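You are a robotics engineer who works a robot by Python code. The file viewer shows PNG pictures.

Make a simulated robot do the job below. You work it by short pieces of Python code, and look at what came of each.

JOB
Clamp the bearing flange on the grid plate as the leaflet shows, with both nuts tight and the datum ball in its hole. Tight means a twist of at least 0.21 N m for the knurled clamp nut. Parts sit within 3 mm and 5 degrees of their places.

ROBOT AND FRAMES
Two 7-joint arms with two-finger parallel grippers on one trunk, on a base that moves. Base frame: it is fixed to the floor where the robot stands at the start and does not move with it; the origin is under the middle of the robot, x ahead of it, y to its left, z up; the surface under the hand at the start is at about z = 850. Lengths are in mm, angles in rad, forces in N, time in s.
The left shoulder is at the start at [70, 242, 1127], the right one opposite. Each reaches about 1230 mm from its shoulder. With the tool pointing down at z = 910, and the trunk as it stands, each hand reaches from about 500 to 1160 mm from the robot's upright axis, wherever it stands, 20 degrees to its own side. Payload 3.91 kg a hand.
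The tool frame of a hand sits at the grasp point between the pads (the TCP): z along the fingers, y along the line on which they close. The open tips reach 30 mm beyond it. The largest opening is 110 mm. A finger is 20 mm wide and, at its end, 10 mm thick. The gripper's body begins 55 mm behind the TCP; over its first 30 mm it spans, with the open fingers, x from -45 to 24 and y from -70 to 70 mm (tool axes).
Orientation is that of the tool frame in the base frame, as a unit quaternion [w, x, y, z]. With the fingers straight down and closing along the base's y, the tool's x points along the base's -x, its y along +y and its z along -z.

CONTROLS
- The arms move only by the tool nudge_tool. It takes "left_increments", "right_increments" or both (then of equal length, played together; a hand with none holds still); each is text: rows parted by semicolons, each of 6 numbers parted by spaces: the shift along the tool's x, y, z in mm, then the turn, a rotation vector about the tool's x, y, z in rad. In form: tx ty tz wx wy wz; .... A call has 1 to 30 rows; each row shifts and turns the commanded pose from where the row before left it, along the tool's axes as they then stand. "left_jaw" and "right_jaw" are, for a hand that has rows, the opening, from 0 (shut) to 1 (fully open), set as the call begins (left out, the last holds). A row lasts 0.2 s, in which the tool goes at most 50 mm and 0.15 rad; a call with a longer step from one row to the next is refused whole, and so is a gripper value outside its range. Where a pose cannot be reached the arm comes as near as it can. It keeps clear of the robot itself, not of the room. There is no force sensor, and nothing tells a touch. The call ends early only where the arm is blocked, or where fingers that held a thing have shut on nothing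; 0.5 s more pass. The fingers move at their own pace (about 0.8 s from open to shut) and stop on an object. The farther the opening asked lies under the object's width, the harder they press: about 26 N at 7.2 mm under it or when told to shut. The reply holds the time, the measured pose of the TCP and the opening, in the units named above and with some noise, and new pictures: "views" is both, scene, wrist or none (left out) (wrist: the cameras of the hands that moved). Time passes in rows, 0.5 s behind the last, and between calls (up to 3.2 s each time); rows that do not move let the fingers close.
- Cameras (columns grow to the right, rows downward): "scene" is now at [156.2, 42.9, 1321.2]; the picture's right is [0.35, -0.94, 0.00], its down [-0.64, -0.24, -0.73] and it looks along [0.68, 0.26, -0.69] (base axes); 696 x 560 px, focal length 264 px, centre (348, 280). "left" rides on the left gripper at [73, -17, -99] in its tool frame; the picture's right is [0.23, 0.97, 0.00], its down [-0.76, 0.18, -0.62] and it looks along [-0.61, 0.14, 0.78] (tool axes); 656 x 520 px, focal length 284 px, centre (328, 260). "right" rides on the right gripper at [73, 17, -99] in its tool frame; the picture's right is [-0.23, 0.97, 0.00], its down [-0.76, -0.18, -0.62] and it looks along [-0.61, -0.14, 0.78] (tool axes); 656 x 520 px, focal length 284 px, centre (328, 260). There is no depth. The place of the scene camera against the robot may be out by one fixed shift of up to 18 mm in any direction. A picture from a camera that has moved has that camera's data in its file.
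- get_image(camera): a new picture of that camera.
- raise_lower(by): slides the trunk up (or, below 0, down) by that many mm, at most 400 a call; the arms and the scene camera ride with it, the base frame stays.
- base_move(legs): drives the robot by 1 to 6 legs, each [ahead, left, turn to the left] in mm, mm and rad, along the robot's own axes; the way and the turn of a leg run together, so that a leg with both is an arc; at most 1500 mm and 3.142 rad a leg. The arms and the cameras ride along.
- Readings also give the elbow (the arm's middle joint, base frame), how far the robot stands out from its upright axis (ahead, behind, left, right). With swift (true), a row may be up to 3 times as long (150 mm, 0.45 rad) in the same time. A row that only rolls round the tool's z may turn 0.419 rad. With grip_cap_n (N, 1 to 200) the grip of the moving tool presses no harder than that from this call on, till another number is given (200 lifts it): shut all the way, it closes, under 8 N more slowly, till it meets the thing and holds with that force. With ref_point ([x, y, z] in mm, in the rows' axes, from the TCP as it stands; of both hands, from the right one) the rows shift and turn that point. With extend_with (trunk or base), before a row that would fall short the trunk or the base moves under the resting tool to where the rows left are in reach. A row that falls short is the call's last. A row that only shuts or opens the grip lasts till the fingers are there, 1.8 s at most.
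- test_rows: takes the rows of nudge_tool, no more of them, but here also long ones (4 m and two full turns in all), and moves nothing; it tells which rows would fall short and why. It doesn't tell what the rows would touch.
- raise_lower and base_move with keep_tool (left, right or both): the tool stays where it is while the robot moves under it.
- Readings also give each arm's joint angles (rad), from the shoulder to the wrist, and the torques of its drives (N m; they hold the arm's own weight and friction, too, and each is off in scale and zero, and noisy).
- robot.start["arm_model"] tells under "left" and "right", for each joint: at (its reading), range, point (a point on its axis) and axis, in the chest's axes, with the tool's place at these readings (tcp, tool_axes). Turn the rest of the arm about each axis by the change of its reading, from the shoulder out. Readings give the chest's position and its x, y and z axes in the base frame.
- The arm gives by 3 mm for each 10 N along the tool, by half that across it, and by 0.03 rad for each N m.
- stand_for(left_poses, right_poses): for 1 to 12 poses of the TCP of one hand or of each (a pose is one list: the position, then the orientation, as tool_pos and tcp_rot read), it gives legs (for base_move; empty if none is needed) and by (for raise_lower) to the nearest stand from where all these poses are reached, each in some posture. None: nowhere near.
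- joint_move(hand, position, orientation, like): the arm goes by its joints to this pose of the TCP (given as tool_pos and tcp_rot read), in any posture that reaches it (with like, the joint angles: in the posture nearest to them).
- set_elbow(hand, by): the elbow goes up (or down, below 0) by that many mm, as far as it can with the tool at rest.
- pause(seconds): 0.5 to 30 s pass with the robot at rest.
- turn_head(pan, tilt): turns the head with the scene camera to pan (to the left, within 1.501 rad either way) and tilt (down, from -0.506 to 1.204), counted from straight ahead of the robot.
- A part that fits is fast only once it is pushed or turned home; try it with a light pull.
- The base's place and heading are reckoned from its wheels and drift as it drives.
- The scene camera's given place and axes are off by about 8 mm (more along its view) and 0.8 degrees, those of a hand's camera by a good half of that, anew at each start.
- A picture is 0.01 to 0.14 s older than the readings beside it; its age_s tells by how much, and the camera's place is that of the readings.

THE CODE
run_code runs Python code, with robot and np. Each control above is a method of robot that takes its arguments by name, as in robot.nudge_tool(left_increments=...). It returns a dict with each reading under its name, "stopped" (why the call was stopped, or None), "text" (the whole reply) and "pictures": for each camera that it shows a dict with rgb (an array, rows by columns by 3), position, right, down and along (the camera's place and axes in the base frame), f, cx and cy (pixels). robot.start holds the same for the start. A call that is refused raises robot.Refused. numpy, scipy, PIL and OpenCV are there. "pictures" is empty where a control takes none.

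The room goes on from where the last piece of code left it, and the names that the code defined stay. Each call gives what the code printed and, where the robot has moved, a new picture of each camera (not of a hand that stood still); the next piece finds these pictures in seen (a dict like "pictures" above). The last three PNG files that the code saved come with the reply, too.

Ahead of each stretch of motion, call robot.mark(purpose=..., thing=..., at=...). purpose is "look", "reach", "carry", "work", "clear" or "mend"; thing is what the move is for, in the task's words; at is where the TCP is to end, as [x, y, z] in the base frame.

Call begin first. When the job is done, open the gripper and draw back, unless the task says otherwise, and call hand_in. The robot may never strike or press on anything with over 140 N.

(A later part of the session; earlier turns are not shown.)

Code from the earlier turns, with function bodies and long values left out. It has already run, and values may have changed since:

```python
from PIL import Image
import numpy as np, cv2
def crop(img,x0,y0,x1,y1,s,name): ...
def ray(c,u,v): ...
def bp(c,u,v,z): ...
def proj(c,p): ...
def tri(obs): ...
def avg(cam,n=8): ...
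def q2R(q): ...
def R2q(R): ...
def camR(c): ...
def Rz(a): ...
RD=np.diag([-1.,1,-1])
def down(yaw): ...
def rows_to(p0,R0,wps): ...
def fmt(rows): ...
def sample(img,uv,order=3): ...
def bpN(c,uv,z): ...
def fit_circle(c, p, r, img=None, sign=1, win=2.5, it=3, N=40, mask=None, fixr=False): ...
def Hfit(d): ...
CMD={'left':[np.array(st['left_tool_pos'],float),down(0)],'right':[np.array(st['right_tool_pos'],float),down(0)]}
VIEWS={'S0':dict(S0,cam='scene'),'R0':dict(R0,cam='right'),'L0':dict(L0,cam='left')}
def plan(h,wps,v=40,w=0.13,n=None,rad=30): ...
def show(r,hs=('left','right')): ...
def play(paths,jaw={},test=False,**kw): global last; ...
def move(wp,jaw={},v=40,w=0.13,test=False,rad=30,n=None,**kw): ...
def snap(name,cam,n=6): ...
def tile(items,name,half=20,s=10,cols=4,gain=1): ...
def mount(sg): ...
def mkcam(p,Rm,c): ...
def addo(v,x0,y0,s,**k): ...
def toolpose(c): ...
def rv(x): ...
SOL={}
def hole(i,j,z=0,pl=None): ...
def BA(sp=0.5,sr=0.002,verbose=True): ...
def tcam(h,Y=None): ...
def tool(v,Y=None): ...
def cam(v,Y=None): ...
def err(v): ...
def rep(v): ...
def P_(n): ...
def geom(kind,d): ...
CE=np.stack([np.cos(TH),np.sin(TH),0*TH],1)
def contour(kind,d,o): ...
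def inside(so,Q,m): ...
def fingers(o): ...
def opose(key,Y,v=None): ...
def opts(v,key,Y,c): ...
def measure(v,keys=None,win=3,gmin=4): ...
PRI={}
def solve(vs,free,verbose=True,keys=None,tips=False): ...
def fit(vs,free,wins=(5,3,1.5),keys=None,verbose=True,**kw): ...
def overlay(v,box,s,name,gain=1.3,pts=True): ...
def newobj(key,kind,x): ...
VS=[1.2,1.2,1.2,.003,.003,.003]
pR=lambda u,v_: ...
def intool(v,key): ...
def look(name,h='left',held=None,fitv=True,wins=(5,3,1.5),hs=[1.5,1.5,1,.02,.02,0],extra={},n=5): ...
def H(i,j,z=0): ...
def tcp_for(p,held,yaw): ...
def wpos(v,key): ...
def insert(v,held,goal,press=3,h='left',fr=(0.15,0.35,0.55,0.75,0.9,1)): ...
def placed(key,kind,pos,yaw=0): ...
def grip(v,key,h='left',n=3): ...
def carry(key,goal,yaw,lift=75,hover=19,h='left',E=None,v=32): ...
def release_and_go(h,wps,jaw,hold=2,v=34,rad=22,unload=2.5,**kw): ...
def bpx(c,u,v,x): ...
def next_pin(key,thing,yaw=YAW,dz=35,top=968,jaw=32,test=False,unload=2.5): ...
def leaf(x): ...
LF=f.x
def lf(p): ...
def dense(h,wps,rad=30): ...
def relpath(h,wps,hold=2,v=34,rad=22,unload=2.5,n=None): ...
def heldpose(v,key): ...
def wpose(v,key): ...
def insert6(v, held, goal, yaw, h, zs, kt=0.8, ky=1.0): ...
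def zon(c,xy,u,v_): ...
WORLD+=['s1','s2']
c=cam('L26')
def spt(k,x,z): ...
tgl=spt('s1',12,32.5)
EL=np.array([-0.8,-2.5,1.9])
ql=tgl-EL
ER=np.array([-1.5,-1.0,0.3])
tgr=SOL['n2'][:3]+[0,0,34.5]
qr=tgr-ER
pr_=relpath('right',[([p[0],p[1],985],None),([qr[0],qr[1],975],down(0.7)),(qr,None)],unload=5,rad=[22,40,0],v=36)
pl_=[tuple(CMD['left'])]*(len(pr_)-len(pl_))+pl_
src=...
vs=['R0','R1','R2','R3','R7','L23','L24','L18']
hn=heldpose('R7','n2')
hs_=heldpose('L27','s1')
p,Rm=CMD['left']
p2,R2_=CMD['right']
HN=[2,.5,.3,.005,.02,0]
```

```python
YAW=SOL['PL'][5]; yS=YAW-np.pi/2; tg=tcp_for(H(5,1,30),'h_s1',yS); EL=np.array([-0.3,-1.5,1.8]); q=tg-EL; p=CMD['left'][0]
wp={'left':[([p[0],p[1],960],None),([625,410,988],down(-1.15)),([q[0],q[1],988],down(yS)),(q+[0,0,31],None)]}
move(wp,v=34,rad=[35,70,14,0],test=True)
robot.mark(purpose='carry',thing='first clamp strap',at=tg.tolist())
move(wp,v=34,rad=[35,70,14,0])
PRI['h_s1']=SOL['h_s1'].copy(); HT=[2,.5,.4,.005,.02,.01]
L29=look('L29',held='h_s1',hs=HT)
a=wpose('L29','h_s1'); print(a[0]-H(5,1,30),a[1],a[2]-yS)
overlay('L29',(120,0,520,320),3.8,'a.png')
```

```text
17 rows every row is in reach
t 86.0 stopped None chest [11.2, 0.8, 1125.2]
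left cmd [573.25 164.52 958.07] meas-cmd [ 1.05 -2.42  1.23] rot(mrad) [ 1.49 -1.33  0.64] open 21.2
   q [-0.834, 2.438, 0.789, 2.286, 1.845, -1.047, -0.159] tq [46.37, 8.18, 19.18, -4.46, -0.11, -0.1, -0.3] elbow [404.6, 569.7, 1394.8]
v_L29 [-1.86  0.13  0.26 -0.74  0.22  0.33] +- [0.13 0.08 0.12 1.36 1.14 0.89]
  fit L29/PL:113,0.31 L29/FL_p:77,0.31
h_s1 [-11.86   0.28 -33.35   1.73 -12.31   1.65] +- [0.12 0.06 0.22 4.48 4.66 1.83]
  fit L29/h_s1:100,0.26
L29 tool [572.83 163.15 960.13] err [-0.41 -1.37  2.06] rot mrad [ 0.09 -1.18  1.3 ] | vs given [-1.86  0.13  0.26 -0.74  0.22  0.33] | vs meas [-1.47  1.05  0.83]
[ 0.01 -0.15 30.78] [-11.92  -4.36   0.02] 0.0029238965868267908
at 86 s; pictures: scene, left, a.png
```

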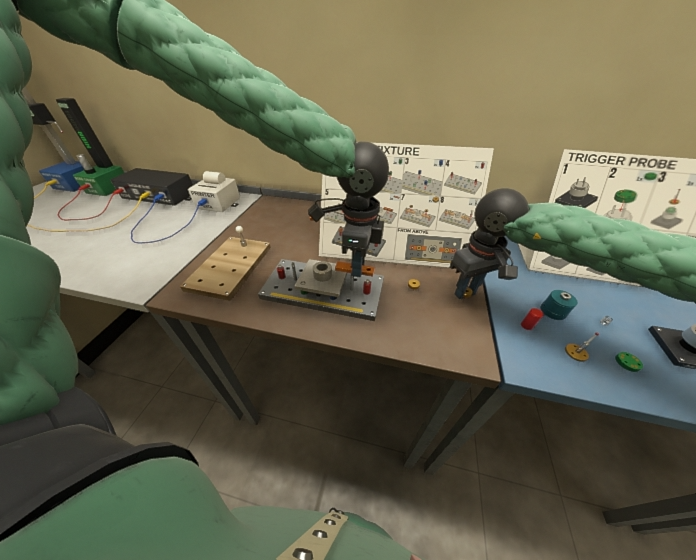

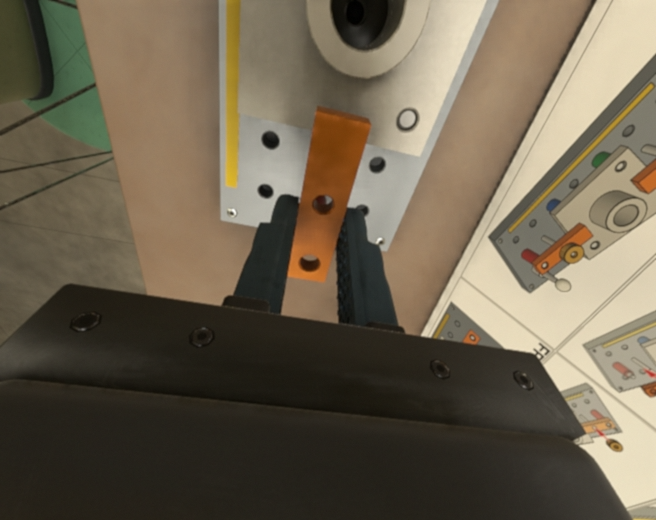

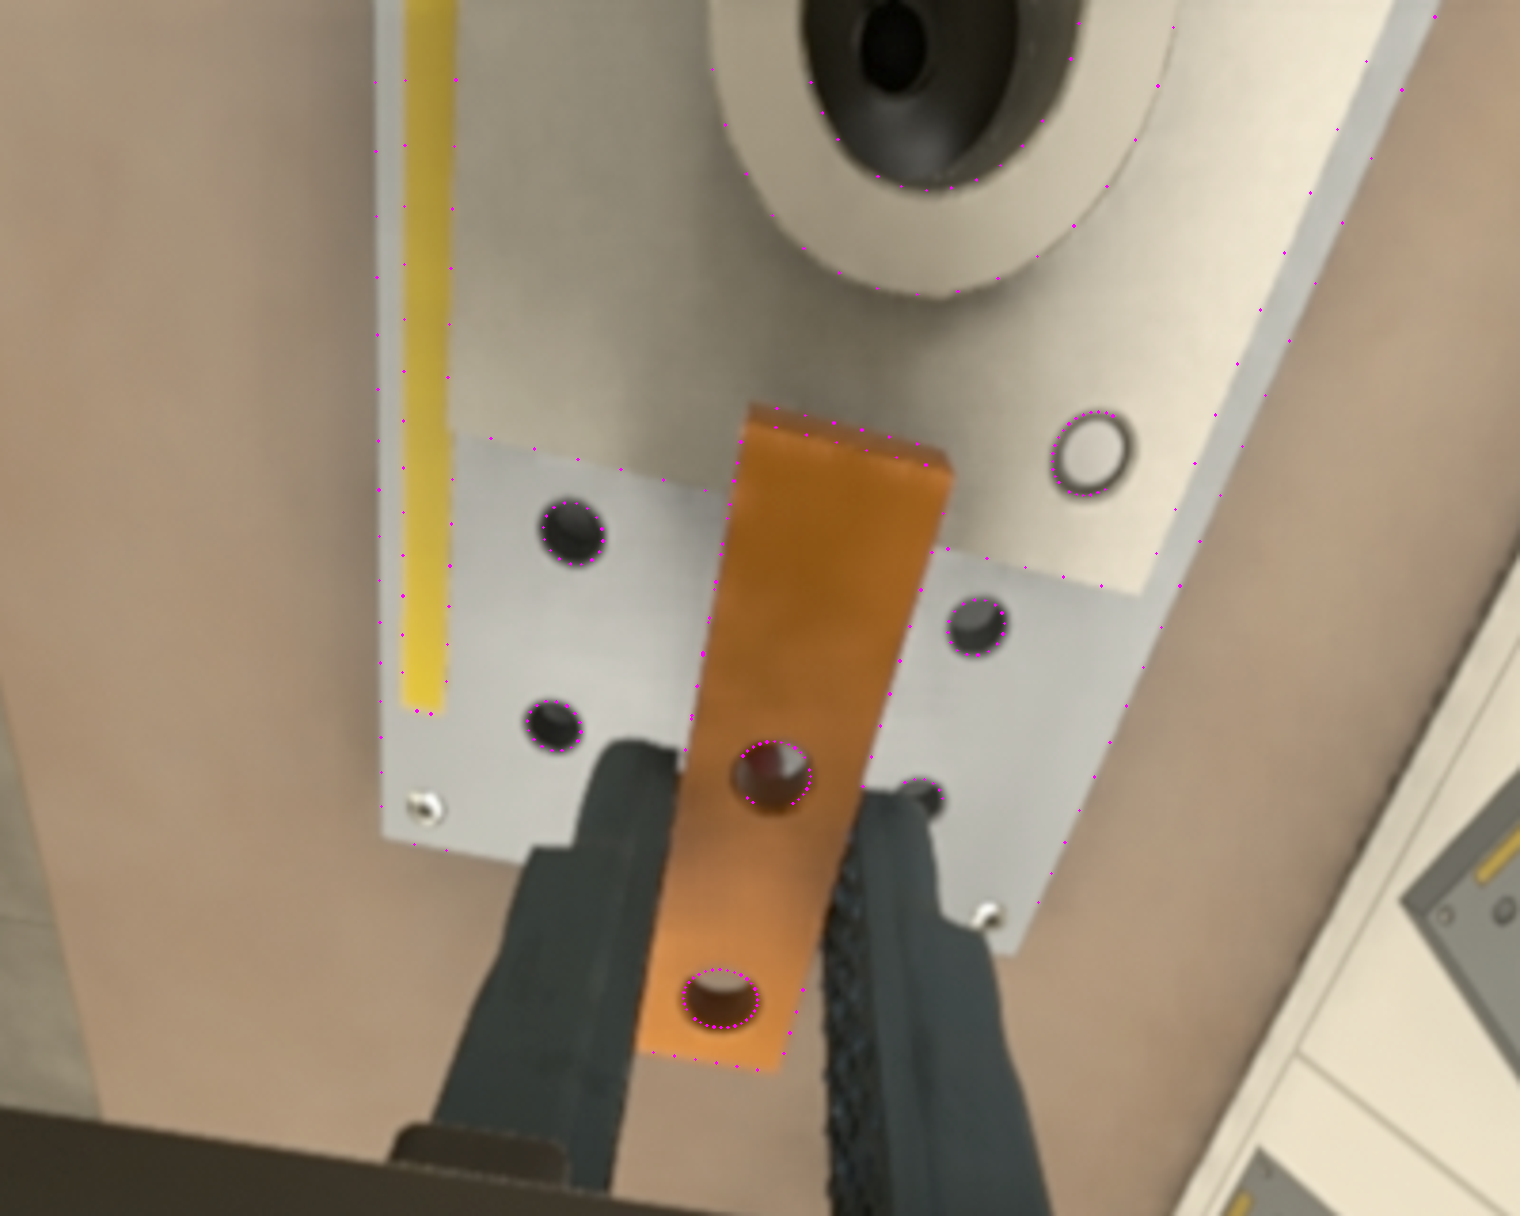

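```python
Image.fromarray(L29['rgb']).crop((420,20,656,480)).resize((236*3,460*3),Image.LANCZOS).rotate(125,expand=True).save('c.png')
insert6('L29','h_s1',H(5,1,30)-[0.3,0,0],yS,'left',(27,23,19,14.5,10,6,2.5,0,-2),kt=0.4)
L30=look('L30',held='h_s1',hs=HT)
a=wpose('L30','h_s1'); print(a[0]-H(5,1,30),a[1],a[2]-yS)
overlay('L30',(200,60,460,320),4,'a.png',pts=False)
```

```text
delta [ -0.29  -0.01 -30.84] rot [ 4.77  1.74 -2.92]
t 88.0 stopped None chest [11.8, -0.0, 1127.6]
left cmd [572.96 164.51 925.23] meas-cmd [-0.26 -2.11  2.57] rot(mrad) [-3.28 -3.07  3.56] open 21.2
   q [-0.883, 2.45, 0.766, 2.288, 1.78, -1.011, -0.126] tq [45.55, 7.44, 19.41, -3.47, -0.03, -0.2, -0.25] elbow [420.9, 566.9, 1380.4]
v_L30 [-0.17  1.    0.2  -1.5  -1.49  0.86] +- [0.08 0.04 0.09 1.21 0.95 0.8 ]
  fit L30/PL:95,0.32 L30/FL_p:90,0.23
h_s1 [-11.93   0.18 -32.73   1.5   -9.17  -4.1 ] +- [0.14 0.06 0.28 4.56 5.   2.1 ]
  fit L30/h_s1:75,0.29
L30 tool [572.21 163.41 928.4 ] err [-0.75 -1.1   3.17] rot mrad [-4.45 -4.6   4.62] | vs given [-0.17  1.    0.2  -1.5  -1.49  0.86] | vs meas [-0.49  1.01  0.6 ]
[-0.67  0.18 -0.32] [-8.6  -5.45  0.02] -0.002425349845722957
at 88 s; pictures: scene, left, c.png, a.png
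```

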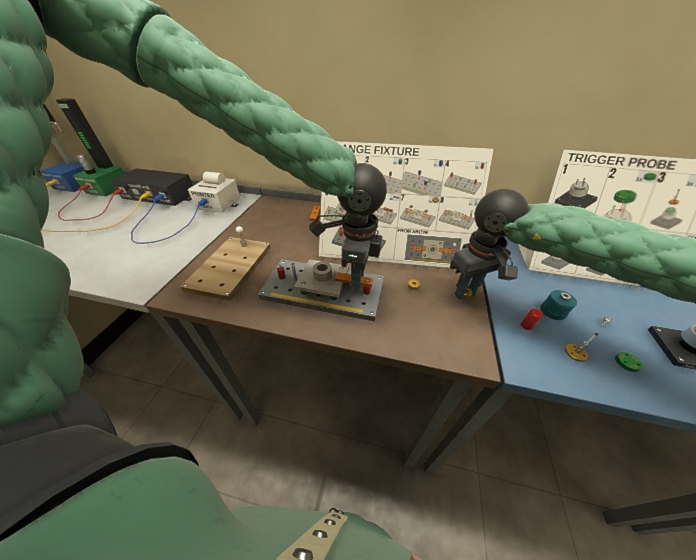

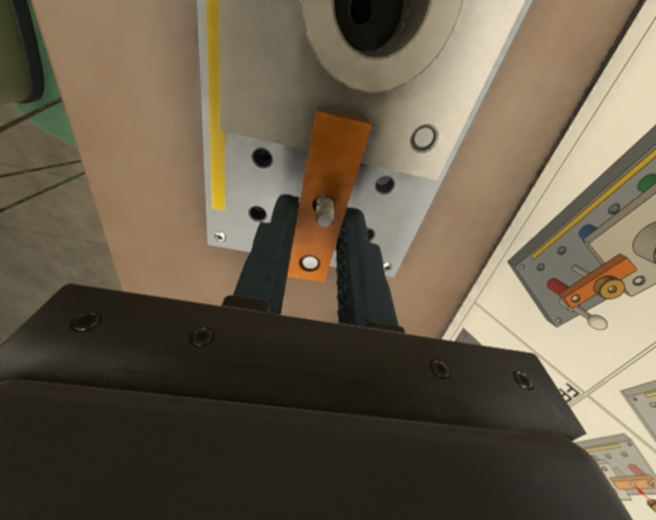

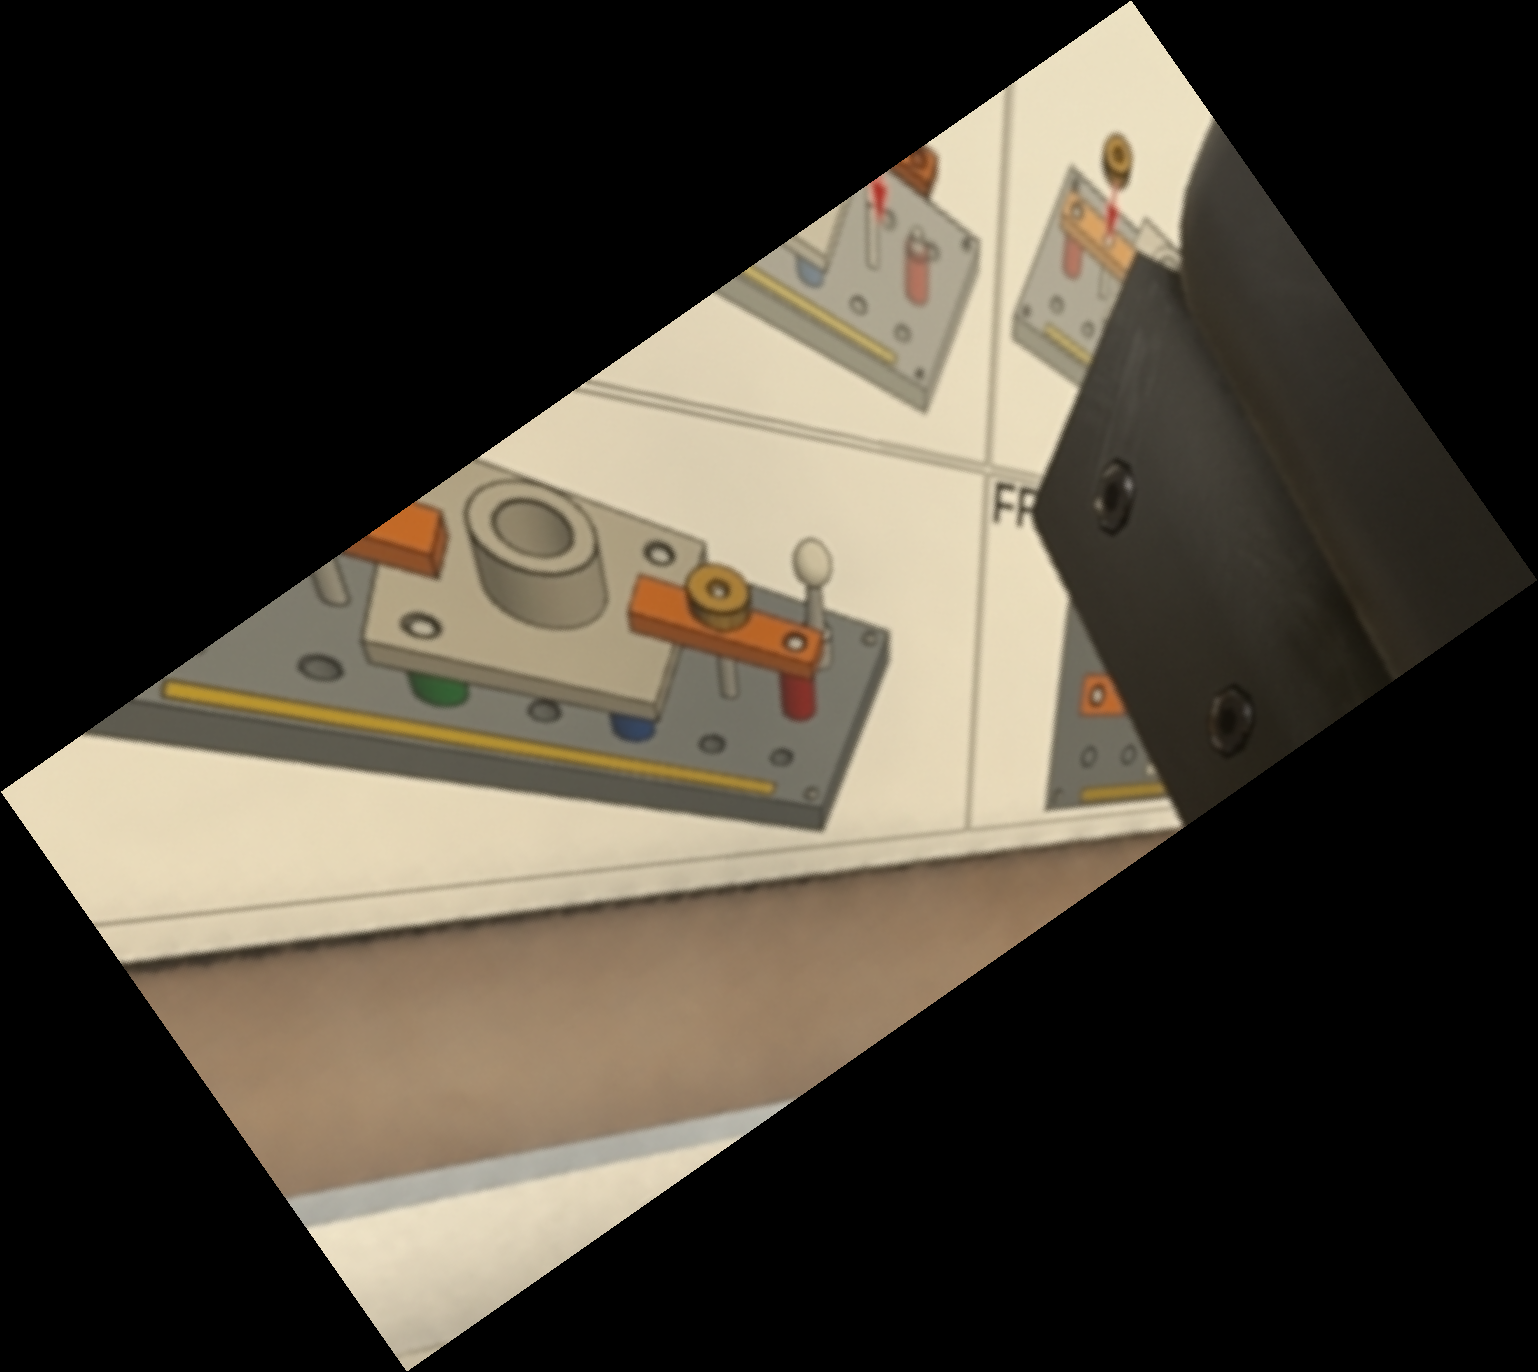

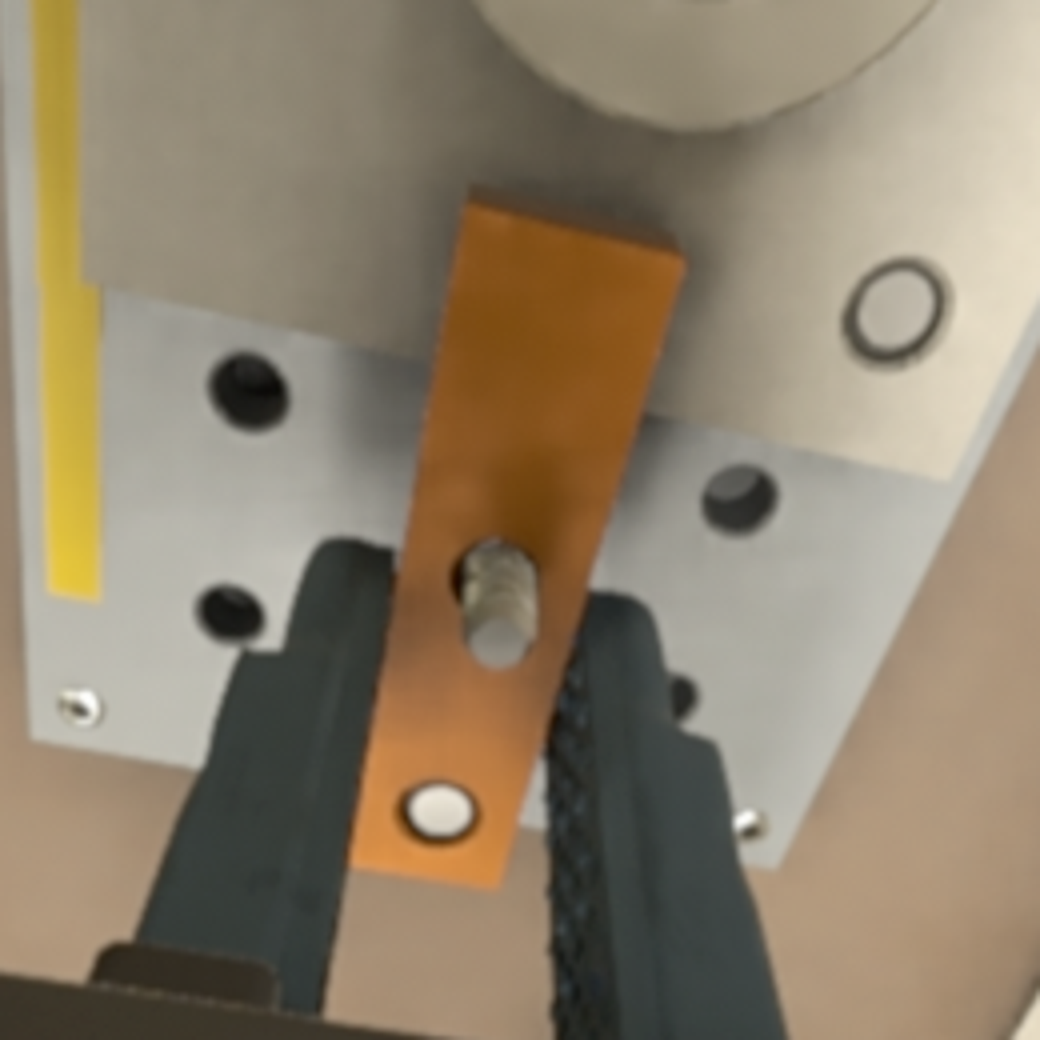

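```python
placed('s1','strap',H(5,1,30),yS)
def fl(x,y,z): return np.r_[(Rz(LF[2])@[x,y,0])[:2]+LF[:2],z]
tgl=spt('s2',12,32.7); EL=np.array([-0.8,-2.5,3.0]); q=tgl-EL; p=CMD['left'][0]; y2=SOL['s2'][5]
pl_=relpath('left',[([p[0],p[1],985],None),(fl(-15,125,985),down(-0.5)),(fl(228,85,965),down(y2)),(q+[0,0,35],None),(q,None)],unload=1.2,rad=[20,70,30,15,0],v=36)
play({'left':pl_},test=True)
robot.mark(purpose='reach',thing='second clamp strap',at=tgl.tolist())
play({'left':pl_},jaw={'left':38})
L31=look('L31',extra={'s2':[1,1,0,0,0,.02]}); print(heldpose('L31','s2')*[1,1,1,1e3,1e3,1e3])
```

```text
23 rows every row is in reach
t 93.0 stopped None chest [11.3, 1.4, 1126.1]
left cmd [902.49 430.96 877.7 ] meas-cmd [ 1.21 -0.06  2.1 ] rot(mrad) [ 0.    0.   -0.57] open 38.2
   q [-1.08, 2.454, 0.614, 1.4, 2.108, -1.061, 0.623] tq [63.01, 8.87, 19.44, -6.72, -0.07, -0.18, -0.32] elbow [465.8, 570.3, 1303.3]
v_L31 [-1.76 -1.72  0.98  1.47  1.73 -0.24] +- [0.77 0.77 0.19 2.76 2.6  2.97]
s2 [889.72 426.   848.     0.     0.   254.48] +- [0.77 0.77 3.26]
  fit L31/s2:139,0.24
L31 tool [901.63 429.6  880.78] err [-0.86 -1.36  3.08] rot mrad [ 1.09  1.56 -1.34] | vs given [-1.76 -1.72  0.98  1.47  1.73 -0.24] | vs meas [-2.07 -1.3   0.98]
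[-12.38  -0.8  -32.79  -1.42  -1.26  20.69]
at 93 s; pictures: scene, left
```

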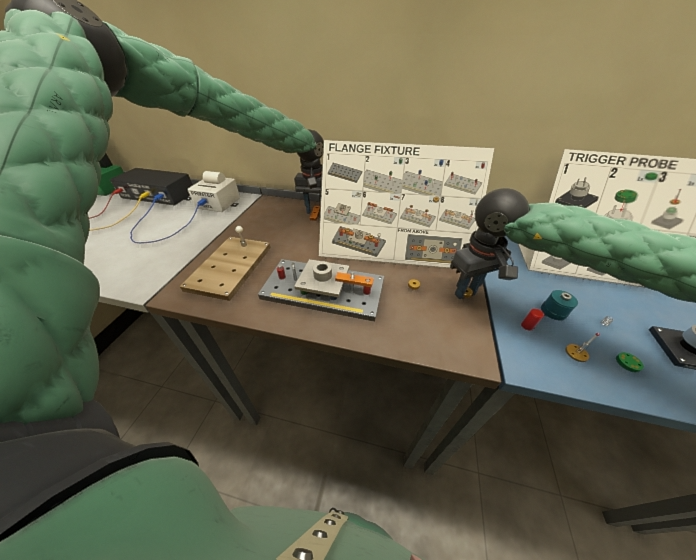

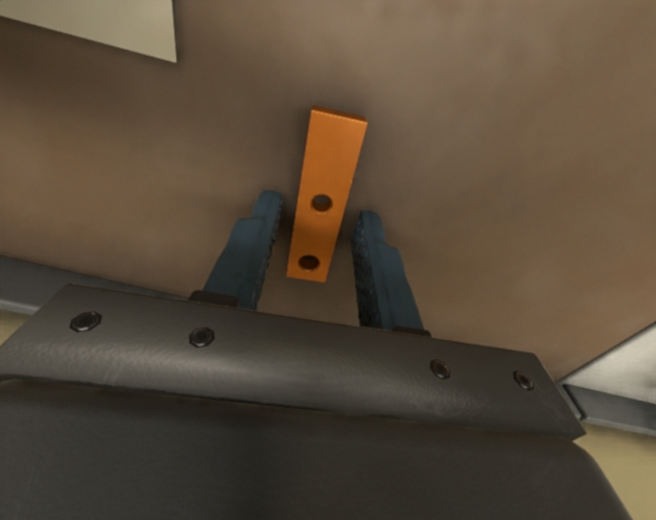

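```python
hs_=heldpose('L31','s2')
r=play({'left':[tuple(CMD['left'])]*3},jaw={'left':0}); assert 19<r['left_opening']<23
newobj('h_s2','strap',[hs_[0],0.2,hs_[2],0,0,0]); WORLD.remove('s2')
yS2=YAW+np.pi/2; tg=tcp_for(H(1,1,30),'h_s2',yS2); EL=np.array([-0.8,-0.8,2.0]); q=tg-EL; p=CMD['left'][0]
wp={'left':[(p+[0,0,35],None),(fl(225,88,965),None),(fl(-10,122,988),down(0.6)),([q[0],q[1],988],down(yS2)),(q+[0,0,31],None)]}
move(wp,v=36,w=0.145,rad=[15,30,60,14,0],test=True)
```

```text
t 94.2 stopped None chest [11.1, 1.3, 1126.1]
left cmd [902.49 430.96 877.7 ] meas-cmd [0.81 0.04 2.  ] rot(mrad) [ 0.    0.   -0.57] open 21.3
   q [-1.08, 2.454, 0.614, 1.4, 2.108, -1.063, 0.621] tq [62.42, 8.57, 19.72, -6.6, -0.03, -0.12, -0.35] elbow [465.8, 570.3, 1303.3]
20 rows every row is in reach
at 94 s; pictures: scene, left
```

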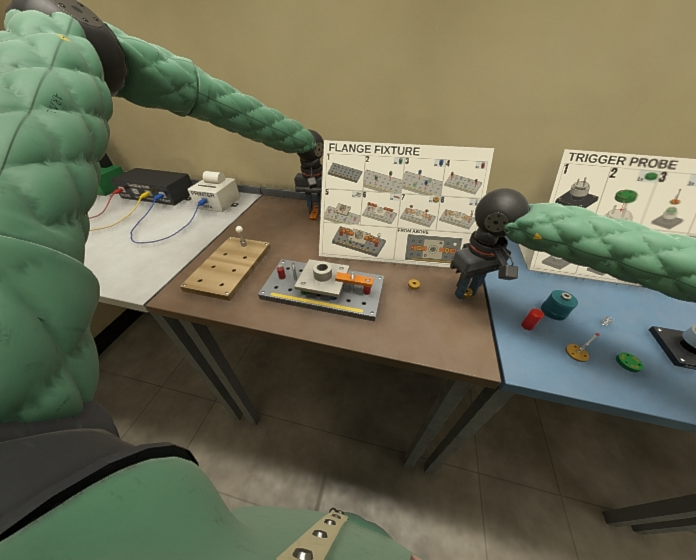

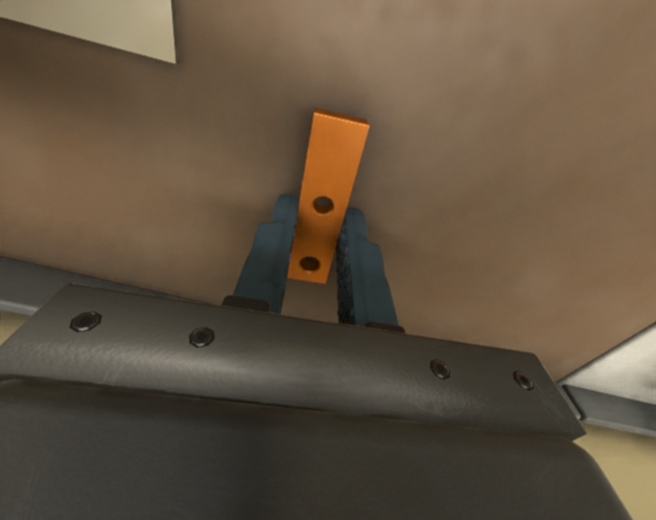

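```python
L32=look('L32',held='h_s2',fitv=False); fit(['L32'],{'h_s2':[2,.5,2,.003,.003,.01]},keys=['h_s2']); PRI['h_s2']=SOL['h_s2'].copy()
robot.mark(purpose='carry',thing='second clamp strap',at=tg.tolist())
move(wp,v=36,w=0.145,rad=[15,30,60,14,0])
L33=look('L33',held='h_s2',hs=HT)
a=wpose('L33','h_s2'); print(a[0]-H(1,1,30),a[1],a[2]-yS2)
overlay('L33',(120,0,520,320),3.8,'a.png')
```

```text
L32 tool [903.08 431.35 879.7 ] err [0.6  0.39 2.  ] rot mrad [-1.22  0.84 -1.01] | vs given [0. 0. 0. 0. 0. 0.] | vs meas [-0.22  0.35  0.  ]
h_s2 [-11.57   0.1  -32.82  -0.6   -1.93  14.95] +- [0.1  0.05 0.2  2.88 2.56 1.57]
  fit L32/h_s2:109,0.20
t 98.6 stopped None chest [9.6, 1.4, 1125.1]
left cmd [554.29 331.22 957.79] meas-cmd [ 2.11 -0.22  1.61] rot(mrad) [-0.33  5.65 -2.18] open 21.2
   q [-0.463, 2.339, 0.262, 2.32, 1.925, -0.904, 2.601] tq [36.23, 15.58, 16.84, -4.77, -0.08, -0.09, -0.23] elbow [268.5, 627.2, 1451.3]
v_L33 [-0.82  0.84  0.09 -3.87 -1.99 -1.93] +- [0.11 0.08 0.1  1.04 1.07 0.79]
  fit L33/PL:110,0.25 L33/TR:14,0.10 L33/FL_p:69,0.29
h_s2 [-11.34   0.15 -33.29  -0.26  -6.    12.42] +- [0.11 0.05 0.2  4.46 4.41 1.49]
  fit L33/h_s2:107,0.19
L33 tool [554.86 331.04 959.11] err [ 0.57 -0.19  1.32] rot mrad [-4.63  0.93 -1.31] | vs given [-0.82  0.84  0.09 -3.87 -1.99 -1.93] | vs meas [-1.54  0.04 -0.29]
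[ 1.25  1.5  29.88] [1.36 1.38 0.  ] 0.011101259418211828
at 99 s; pictures: scene, left, a.png
```

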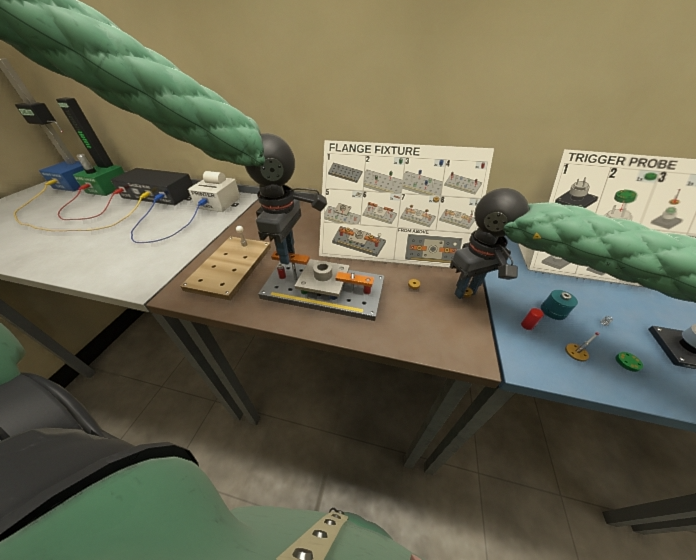

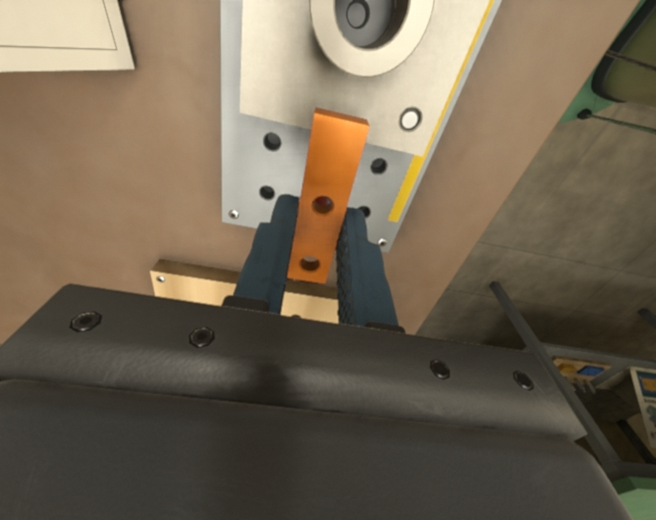

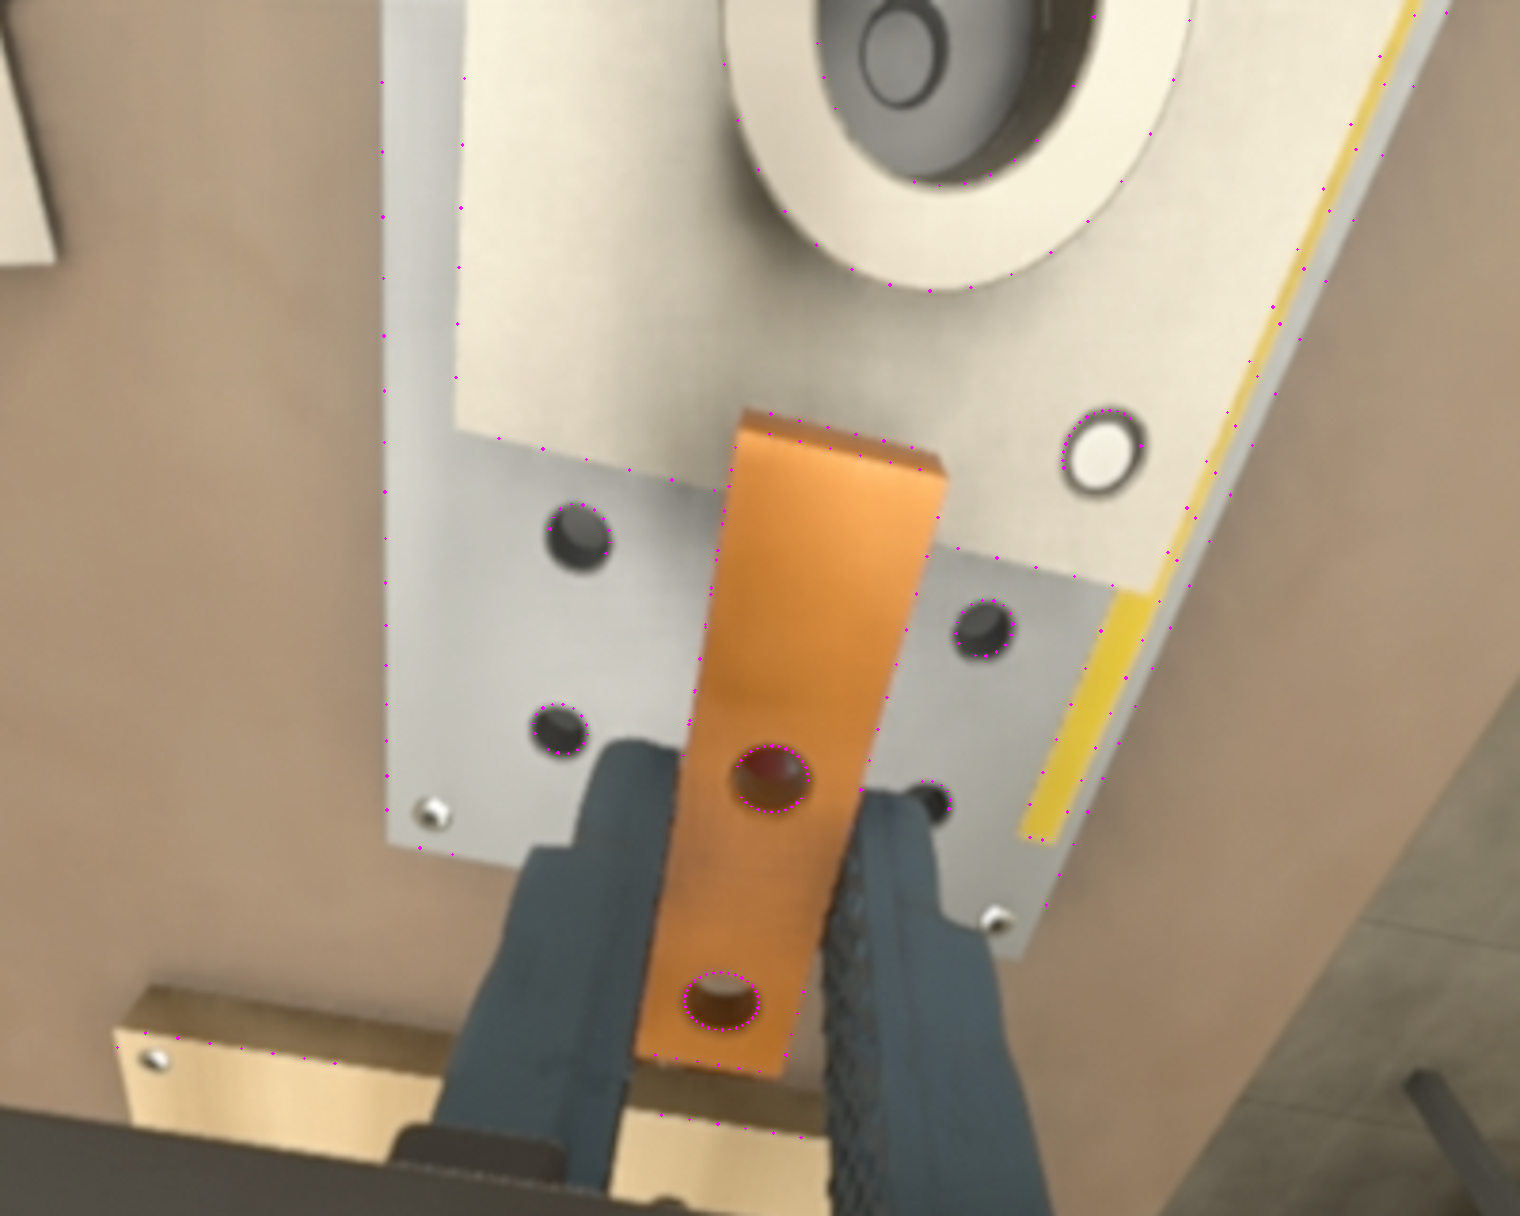

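```python
insert6('L33','h_s2',H(1,1,30),yS2,'left',(28.5,26,22.5,18.5,14,9.5,5.5,2,-0.5,-2.7),kt=0.4)
L34=look('L34',held='h_s2',hs=HT)
a=wpose('L34','h_s2'); print(a[0]-H(1,1,30),a[1],a[2]-yS2)
overlay('L34',(200,60,460,320),4,'a.png',pts=False)
```

```text
delta [ -1.14  -1.47 -29.88] rot [ -0.55  -0.55 -11.1 ]
t 100.8 stopped None chest [8.0, 0.3, 1126.4]
left cmd [553.15 329.76 925.21] meas-cmd [ 0.75 -0.56 10.09] rot(mrad) [ 2.34 -6.44  0.45] open 21.4
   q [-0.508, 2.354, 0.251, 2.327, 1.862, -0.853, 2.637] tq [20.27, 13.65, 9.99, -1.15, 0.35, 1.44, -0.28] elbow [291.4, 618.2, 1449.5]
v_L34 [-1.23 -0.15 -0.34 -5.32 -2.05  0.12] +- [0.08 0.05 0.1  1.24 0.96 0.78]
  fit L34/PL:84,0.21 L34/FL_p:73,0.27
h_s2 [-11.32   0.2  -32.77  -1.04   9.02   6.5 ] +- [0.12 0.06 0.25 4.51 4.94 1.69]
  fit L34/h_s2:81,0.21
L34 tool [553.11 329.45 935.42] err [-0.04 -0.3  10.21] rot mrad [-1.39 -8.89 -0.11] | vs given [-1.23 -0.15 -0.34 -5.32 -2.05  0.12] | vs meas [-0.79  0.25  0.12]
[-0.32  0.01  6.68] [-10.79 -11.44   0.06] -0.004817779392416011
at 101 s; pictures: scene, left, a.png
```

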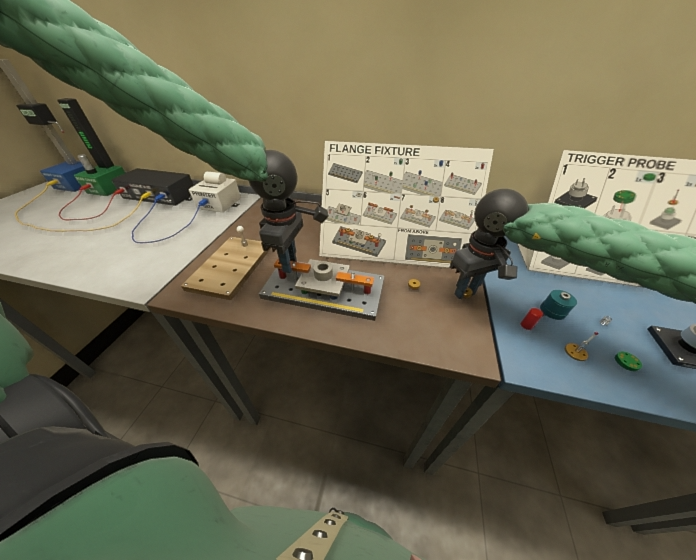

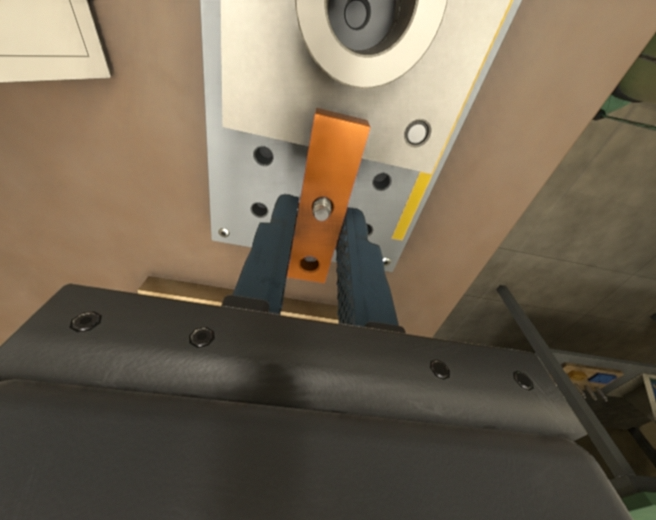

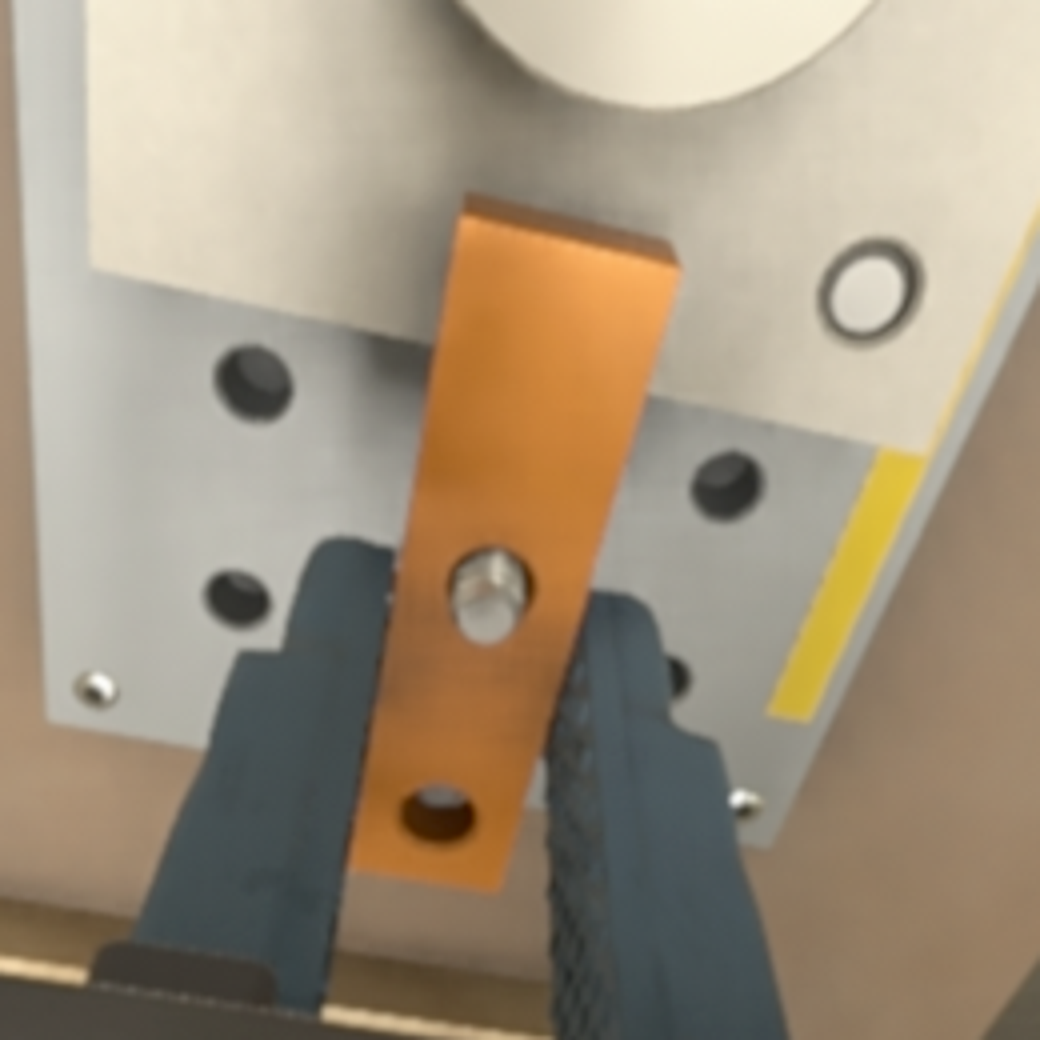

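```python
c=cam('L34')
def circ_uv(c,p,r): return proj(c,np.array(p)+r*CE)
p,Rm=opose('h_s2',SOL,'L34'); hb=p+Rm@[36,0,0]; print('heel hole bottom vs nominal',hb-H(0,1,30))
u=proj(c,hb+[0,0,5])
S4=snap('S4','scene',10); S4['objs']=[k for k in WORLD]; SOL['v_S4']=np.zeros(6); fit(['S4'],{'v_S4':VS},wins=(2,1.5),verbose=False); cs=cam('S4')
us=proj(cs,H(0,1,25)); c5=cam('R5')
tile([(L34,*u,[]),(L34,*u,np.r_[circ_uv(c,H(0,1,39),4.0)[::2],circ_uv(c,hb,5.3)]),(S4,*us,[]),(S4,*us,np.r_[circ_uv(cs,H(0,1,0),9)[::2],circ_uv(cs,H(0,1,30),9)[::2]])],'a.png',half=16,s=20,cols=2,gain=1.6)
for v in('L23','R5','R6','S3','S4'):
    SOL['rA_p'][:]=[*H(0,1),0,0,0]; fit([v],{'rA_p':[.3,.3,0,.03,.03,0]},keys=['rA_p'],wins=(3,1.5))
```

```text
heel hole bottom vs nominal [-0.15  0.02  6.25]
rA_p [550.79 354.42 866.    -6.02  17.06   0.  ] +- [ 0.13  0.2   9.35 10.99]
  fit L23/rA_p:25,0.20
rA_p [550.8  353.88 866.   -18.16   8.64   0.  ] +- [0.12 0.08 3.69 4.89]
  fit R5/rA_p:44,0.13
rA_p [550.96 353.78 866.    -3.37   8.12   0.  ] +- [0.14 0.09 9.14 8.06]
  fit R6/rA_p:23,0.09
rA_p [550.57 354.01 866.    -6.87   0.55   0.  ] +- [ 0.27  0.26 12.66 12.92]
  fit S3/rA_p:127,0.50
rA_p [550.66 354.27 866.   -91.37  25.72   0.  ] +- [ 0.26  0.26 11.86 12.83]
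  fit S4/rA_p:116,0.32
at 101 s; pictures: a.png
```

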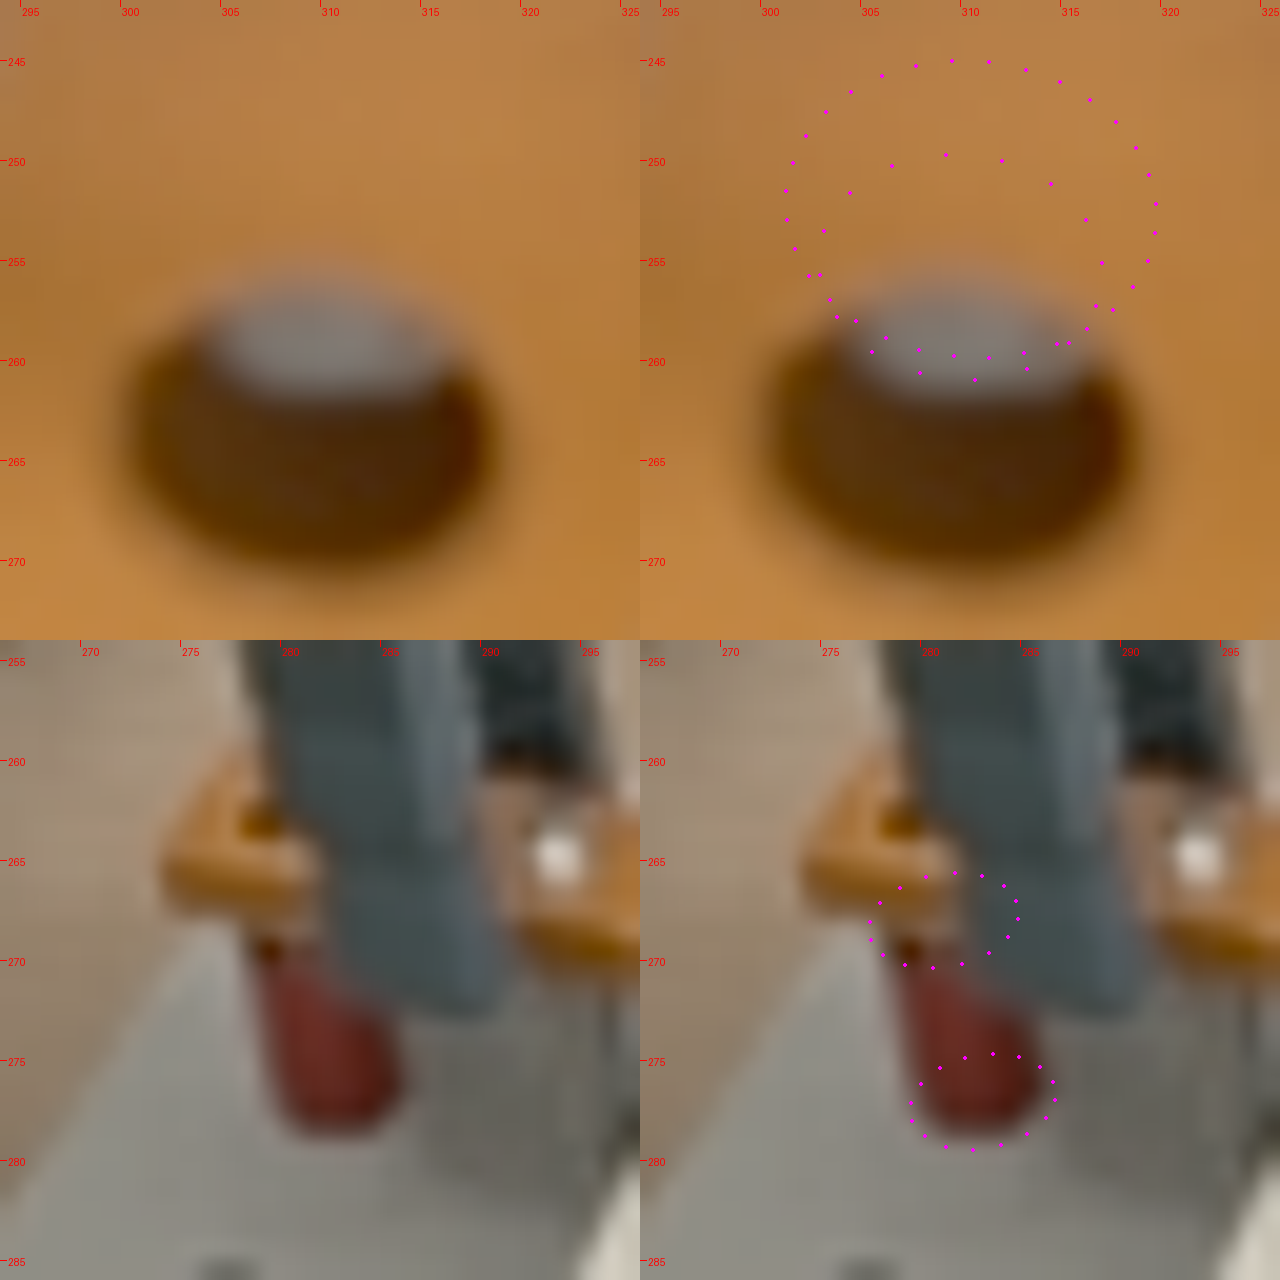

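```python
SOL['rA_p'][:]=[550.8,354.2,866,0,0,0]
robot.mark(purpose='mend',thing='second clamp strap',at=[553.6,330,929])
p,Rm=CMD['left']; R1_=rv([0.003,0.004,-0.003])@Rm; d=np.array([0.65,0.45,0])
play({'left':[(p+[0,0,5],Rm),(p+d*0.5+[0,0,9.8],R1_),(p+d+[0,0,10],R1_),(p+d+[0,0,8],R1_),(p+d+[0,0,6],R1_),(p+d+[0,0,4],R1_)]})
L35=look('L35',held='h_s2',hs=HT)
a=wpose('L35','h_s2'); print(a[0]-H(1,1,30),a[1],a[2]-yS2)
overlay('L35',(200,60,460,320),4,'a.png',pts=False)
```

```text
t 102.4 stopped None chest [8.9, 0.8, 1125.2]
left cmd [553.8  330.21 929.21] meas-cmd [ 1.2  -1.01  6.49] rot(mrad) [ 1.84 -4.64 -6.52] open 21.2
   q [-0.511, 2.354, 0.255, 2.323, 1.871, -0.86, 2.621] tq [26.99, 14.62, 13.95, -2.89, 0.07, 1.17, -0.31] elbow [291.6, 619.8, 1448.3]
v_L35 [-1.04 -0.75  0.2  -4.83 -1.46 -1.03] +- [0.08 0.05 0.09 1.22 0.91 0.79]
  fit L35/PL:86,0.22 L35/FL_p:74,0.30
h_s2 [-11.22   0.24 -32.56  -0.21  22.74   2.99] +- [0.12 0.06 0.25 4.52 4.8  1.61]
  fit L35/h_s2:81,0.20
L35 tool [553.75 329.35 935.2 ] err [-0.05 -0.86  5.99] rot mrad [-3.97 -6.09 -6.2 ] | vs given [-1.04 -0.75  0.2  -4.83 -1.46 -1.03] | vs meas [-1.25  0.15 -0.5 ]
[-0.05  0.    6.66] [-24.12  -5.07   0.03] -0.017368489032320467
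at 102 s; pictures: scene, a.png
```

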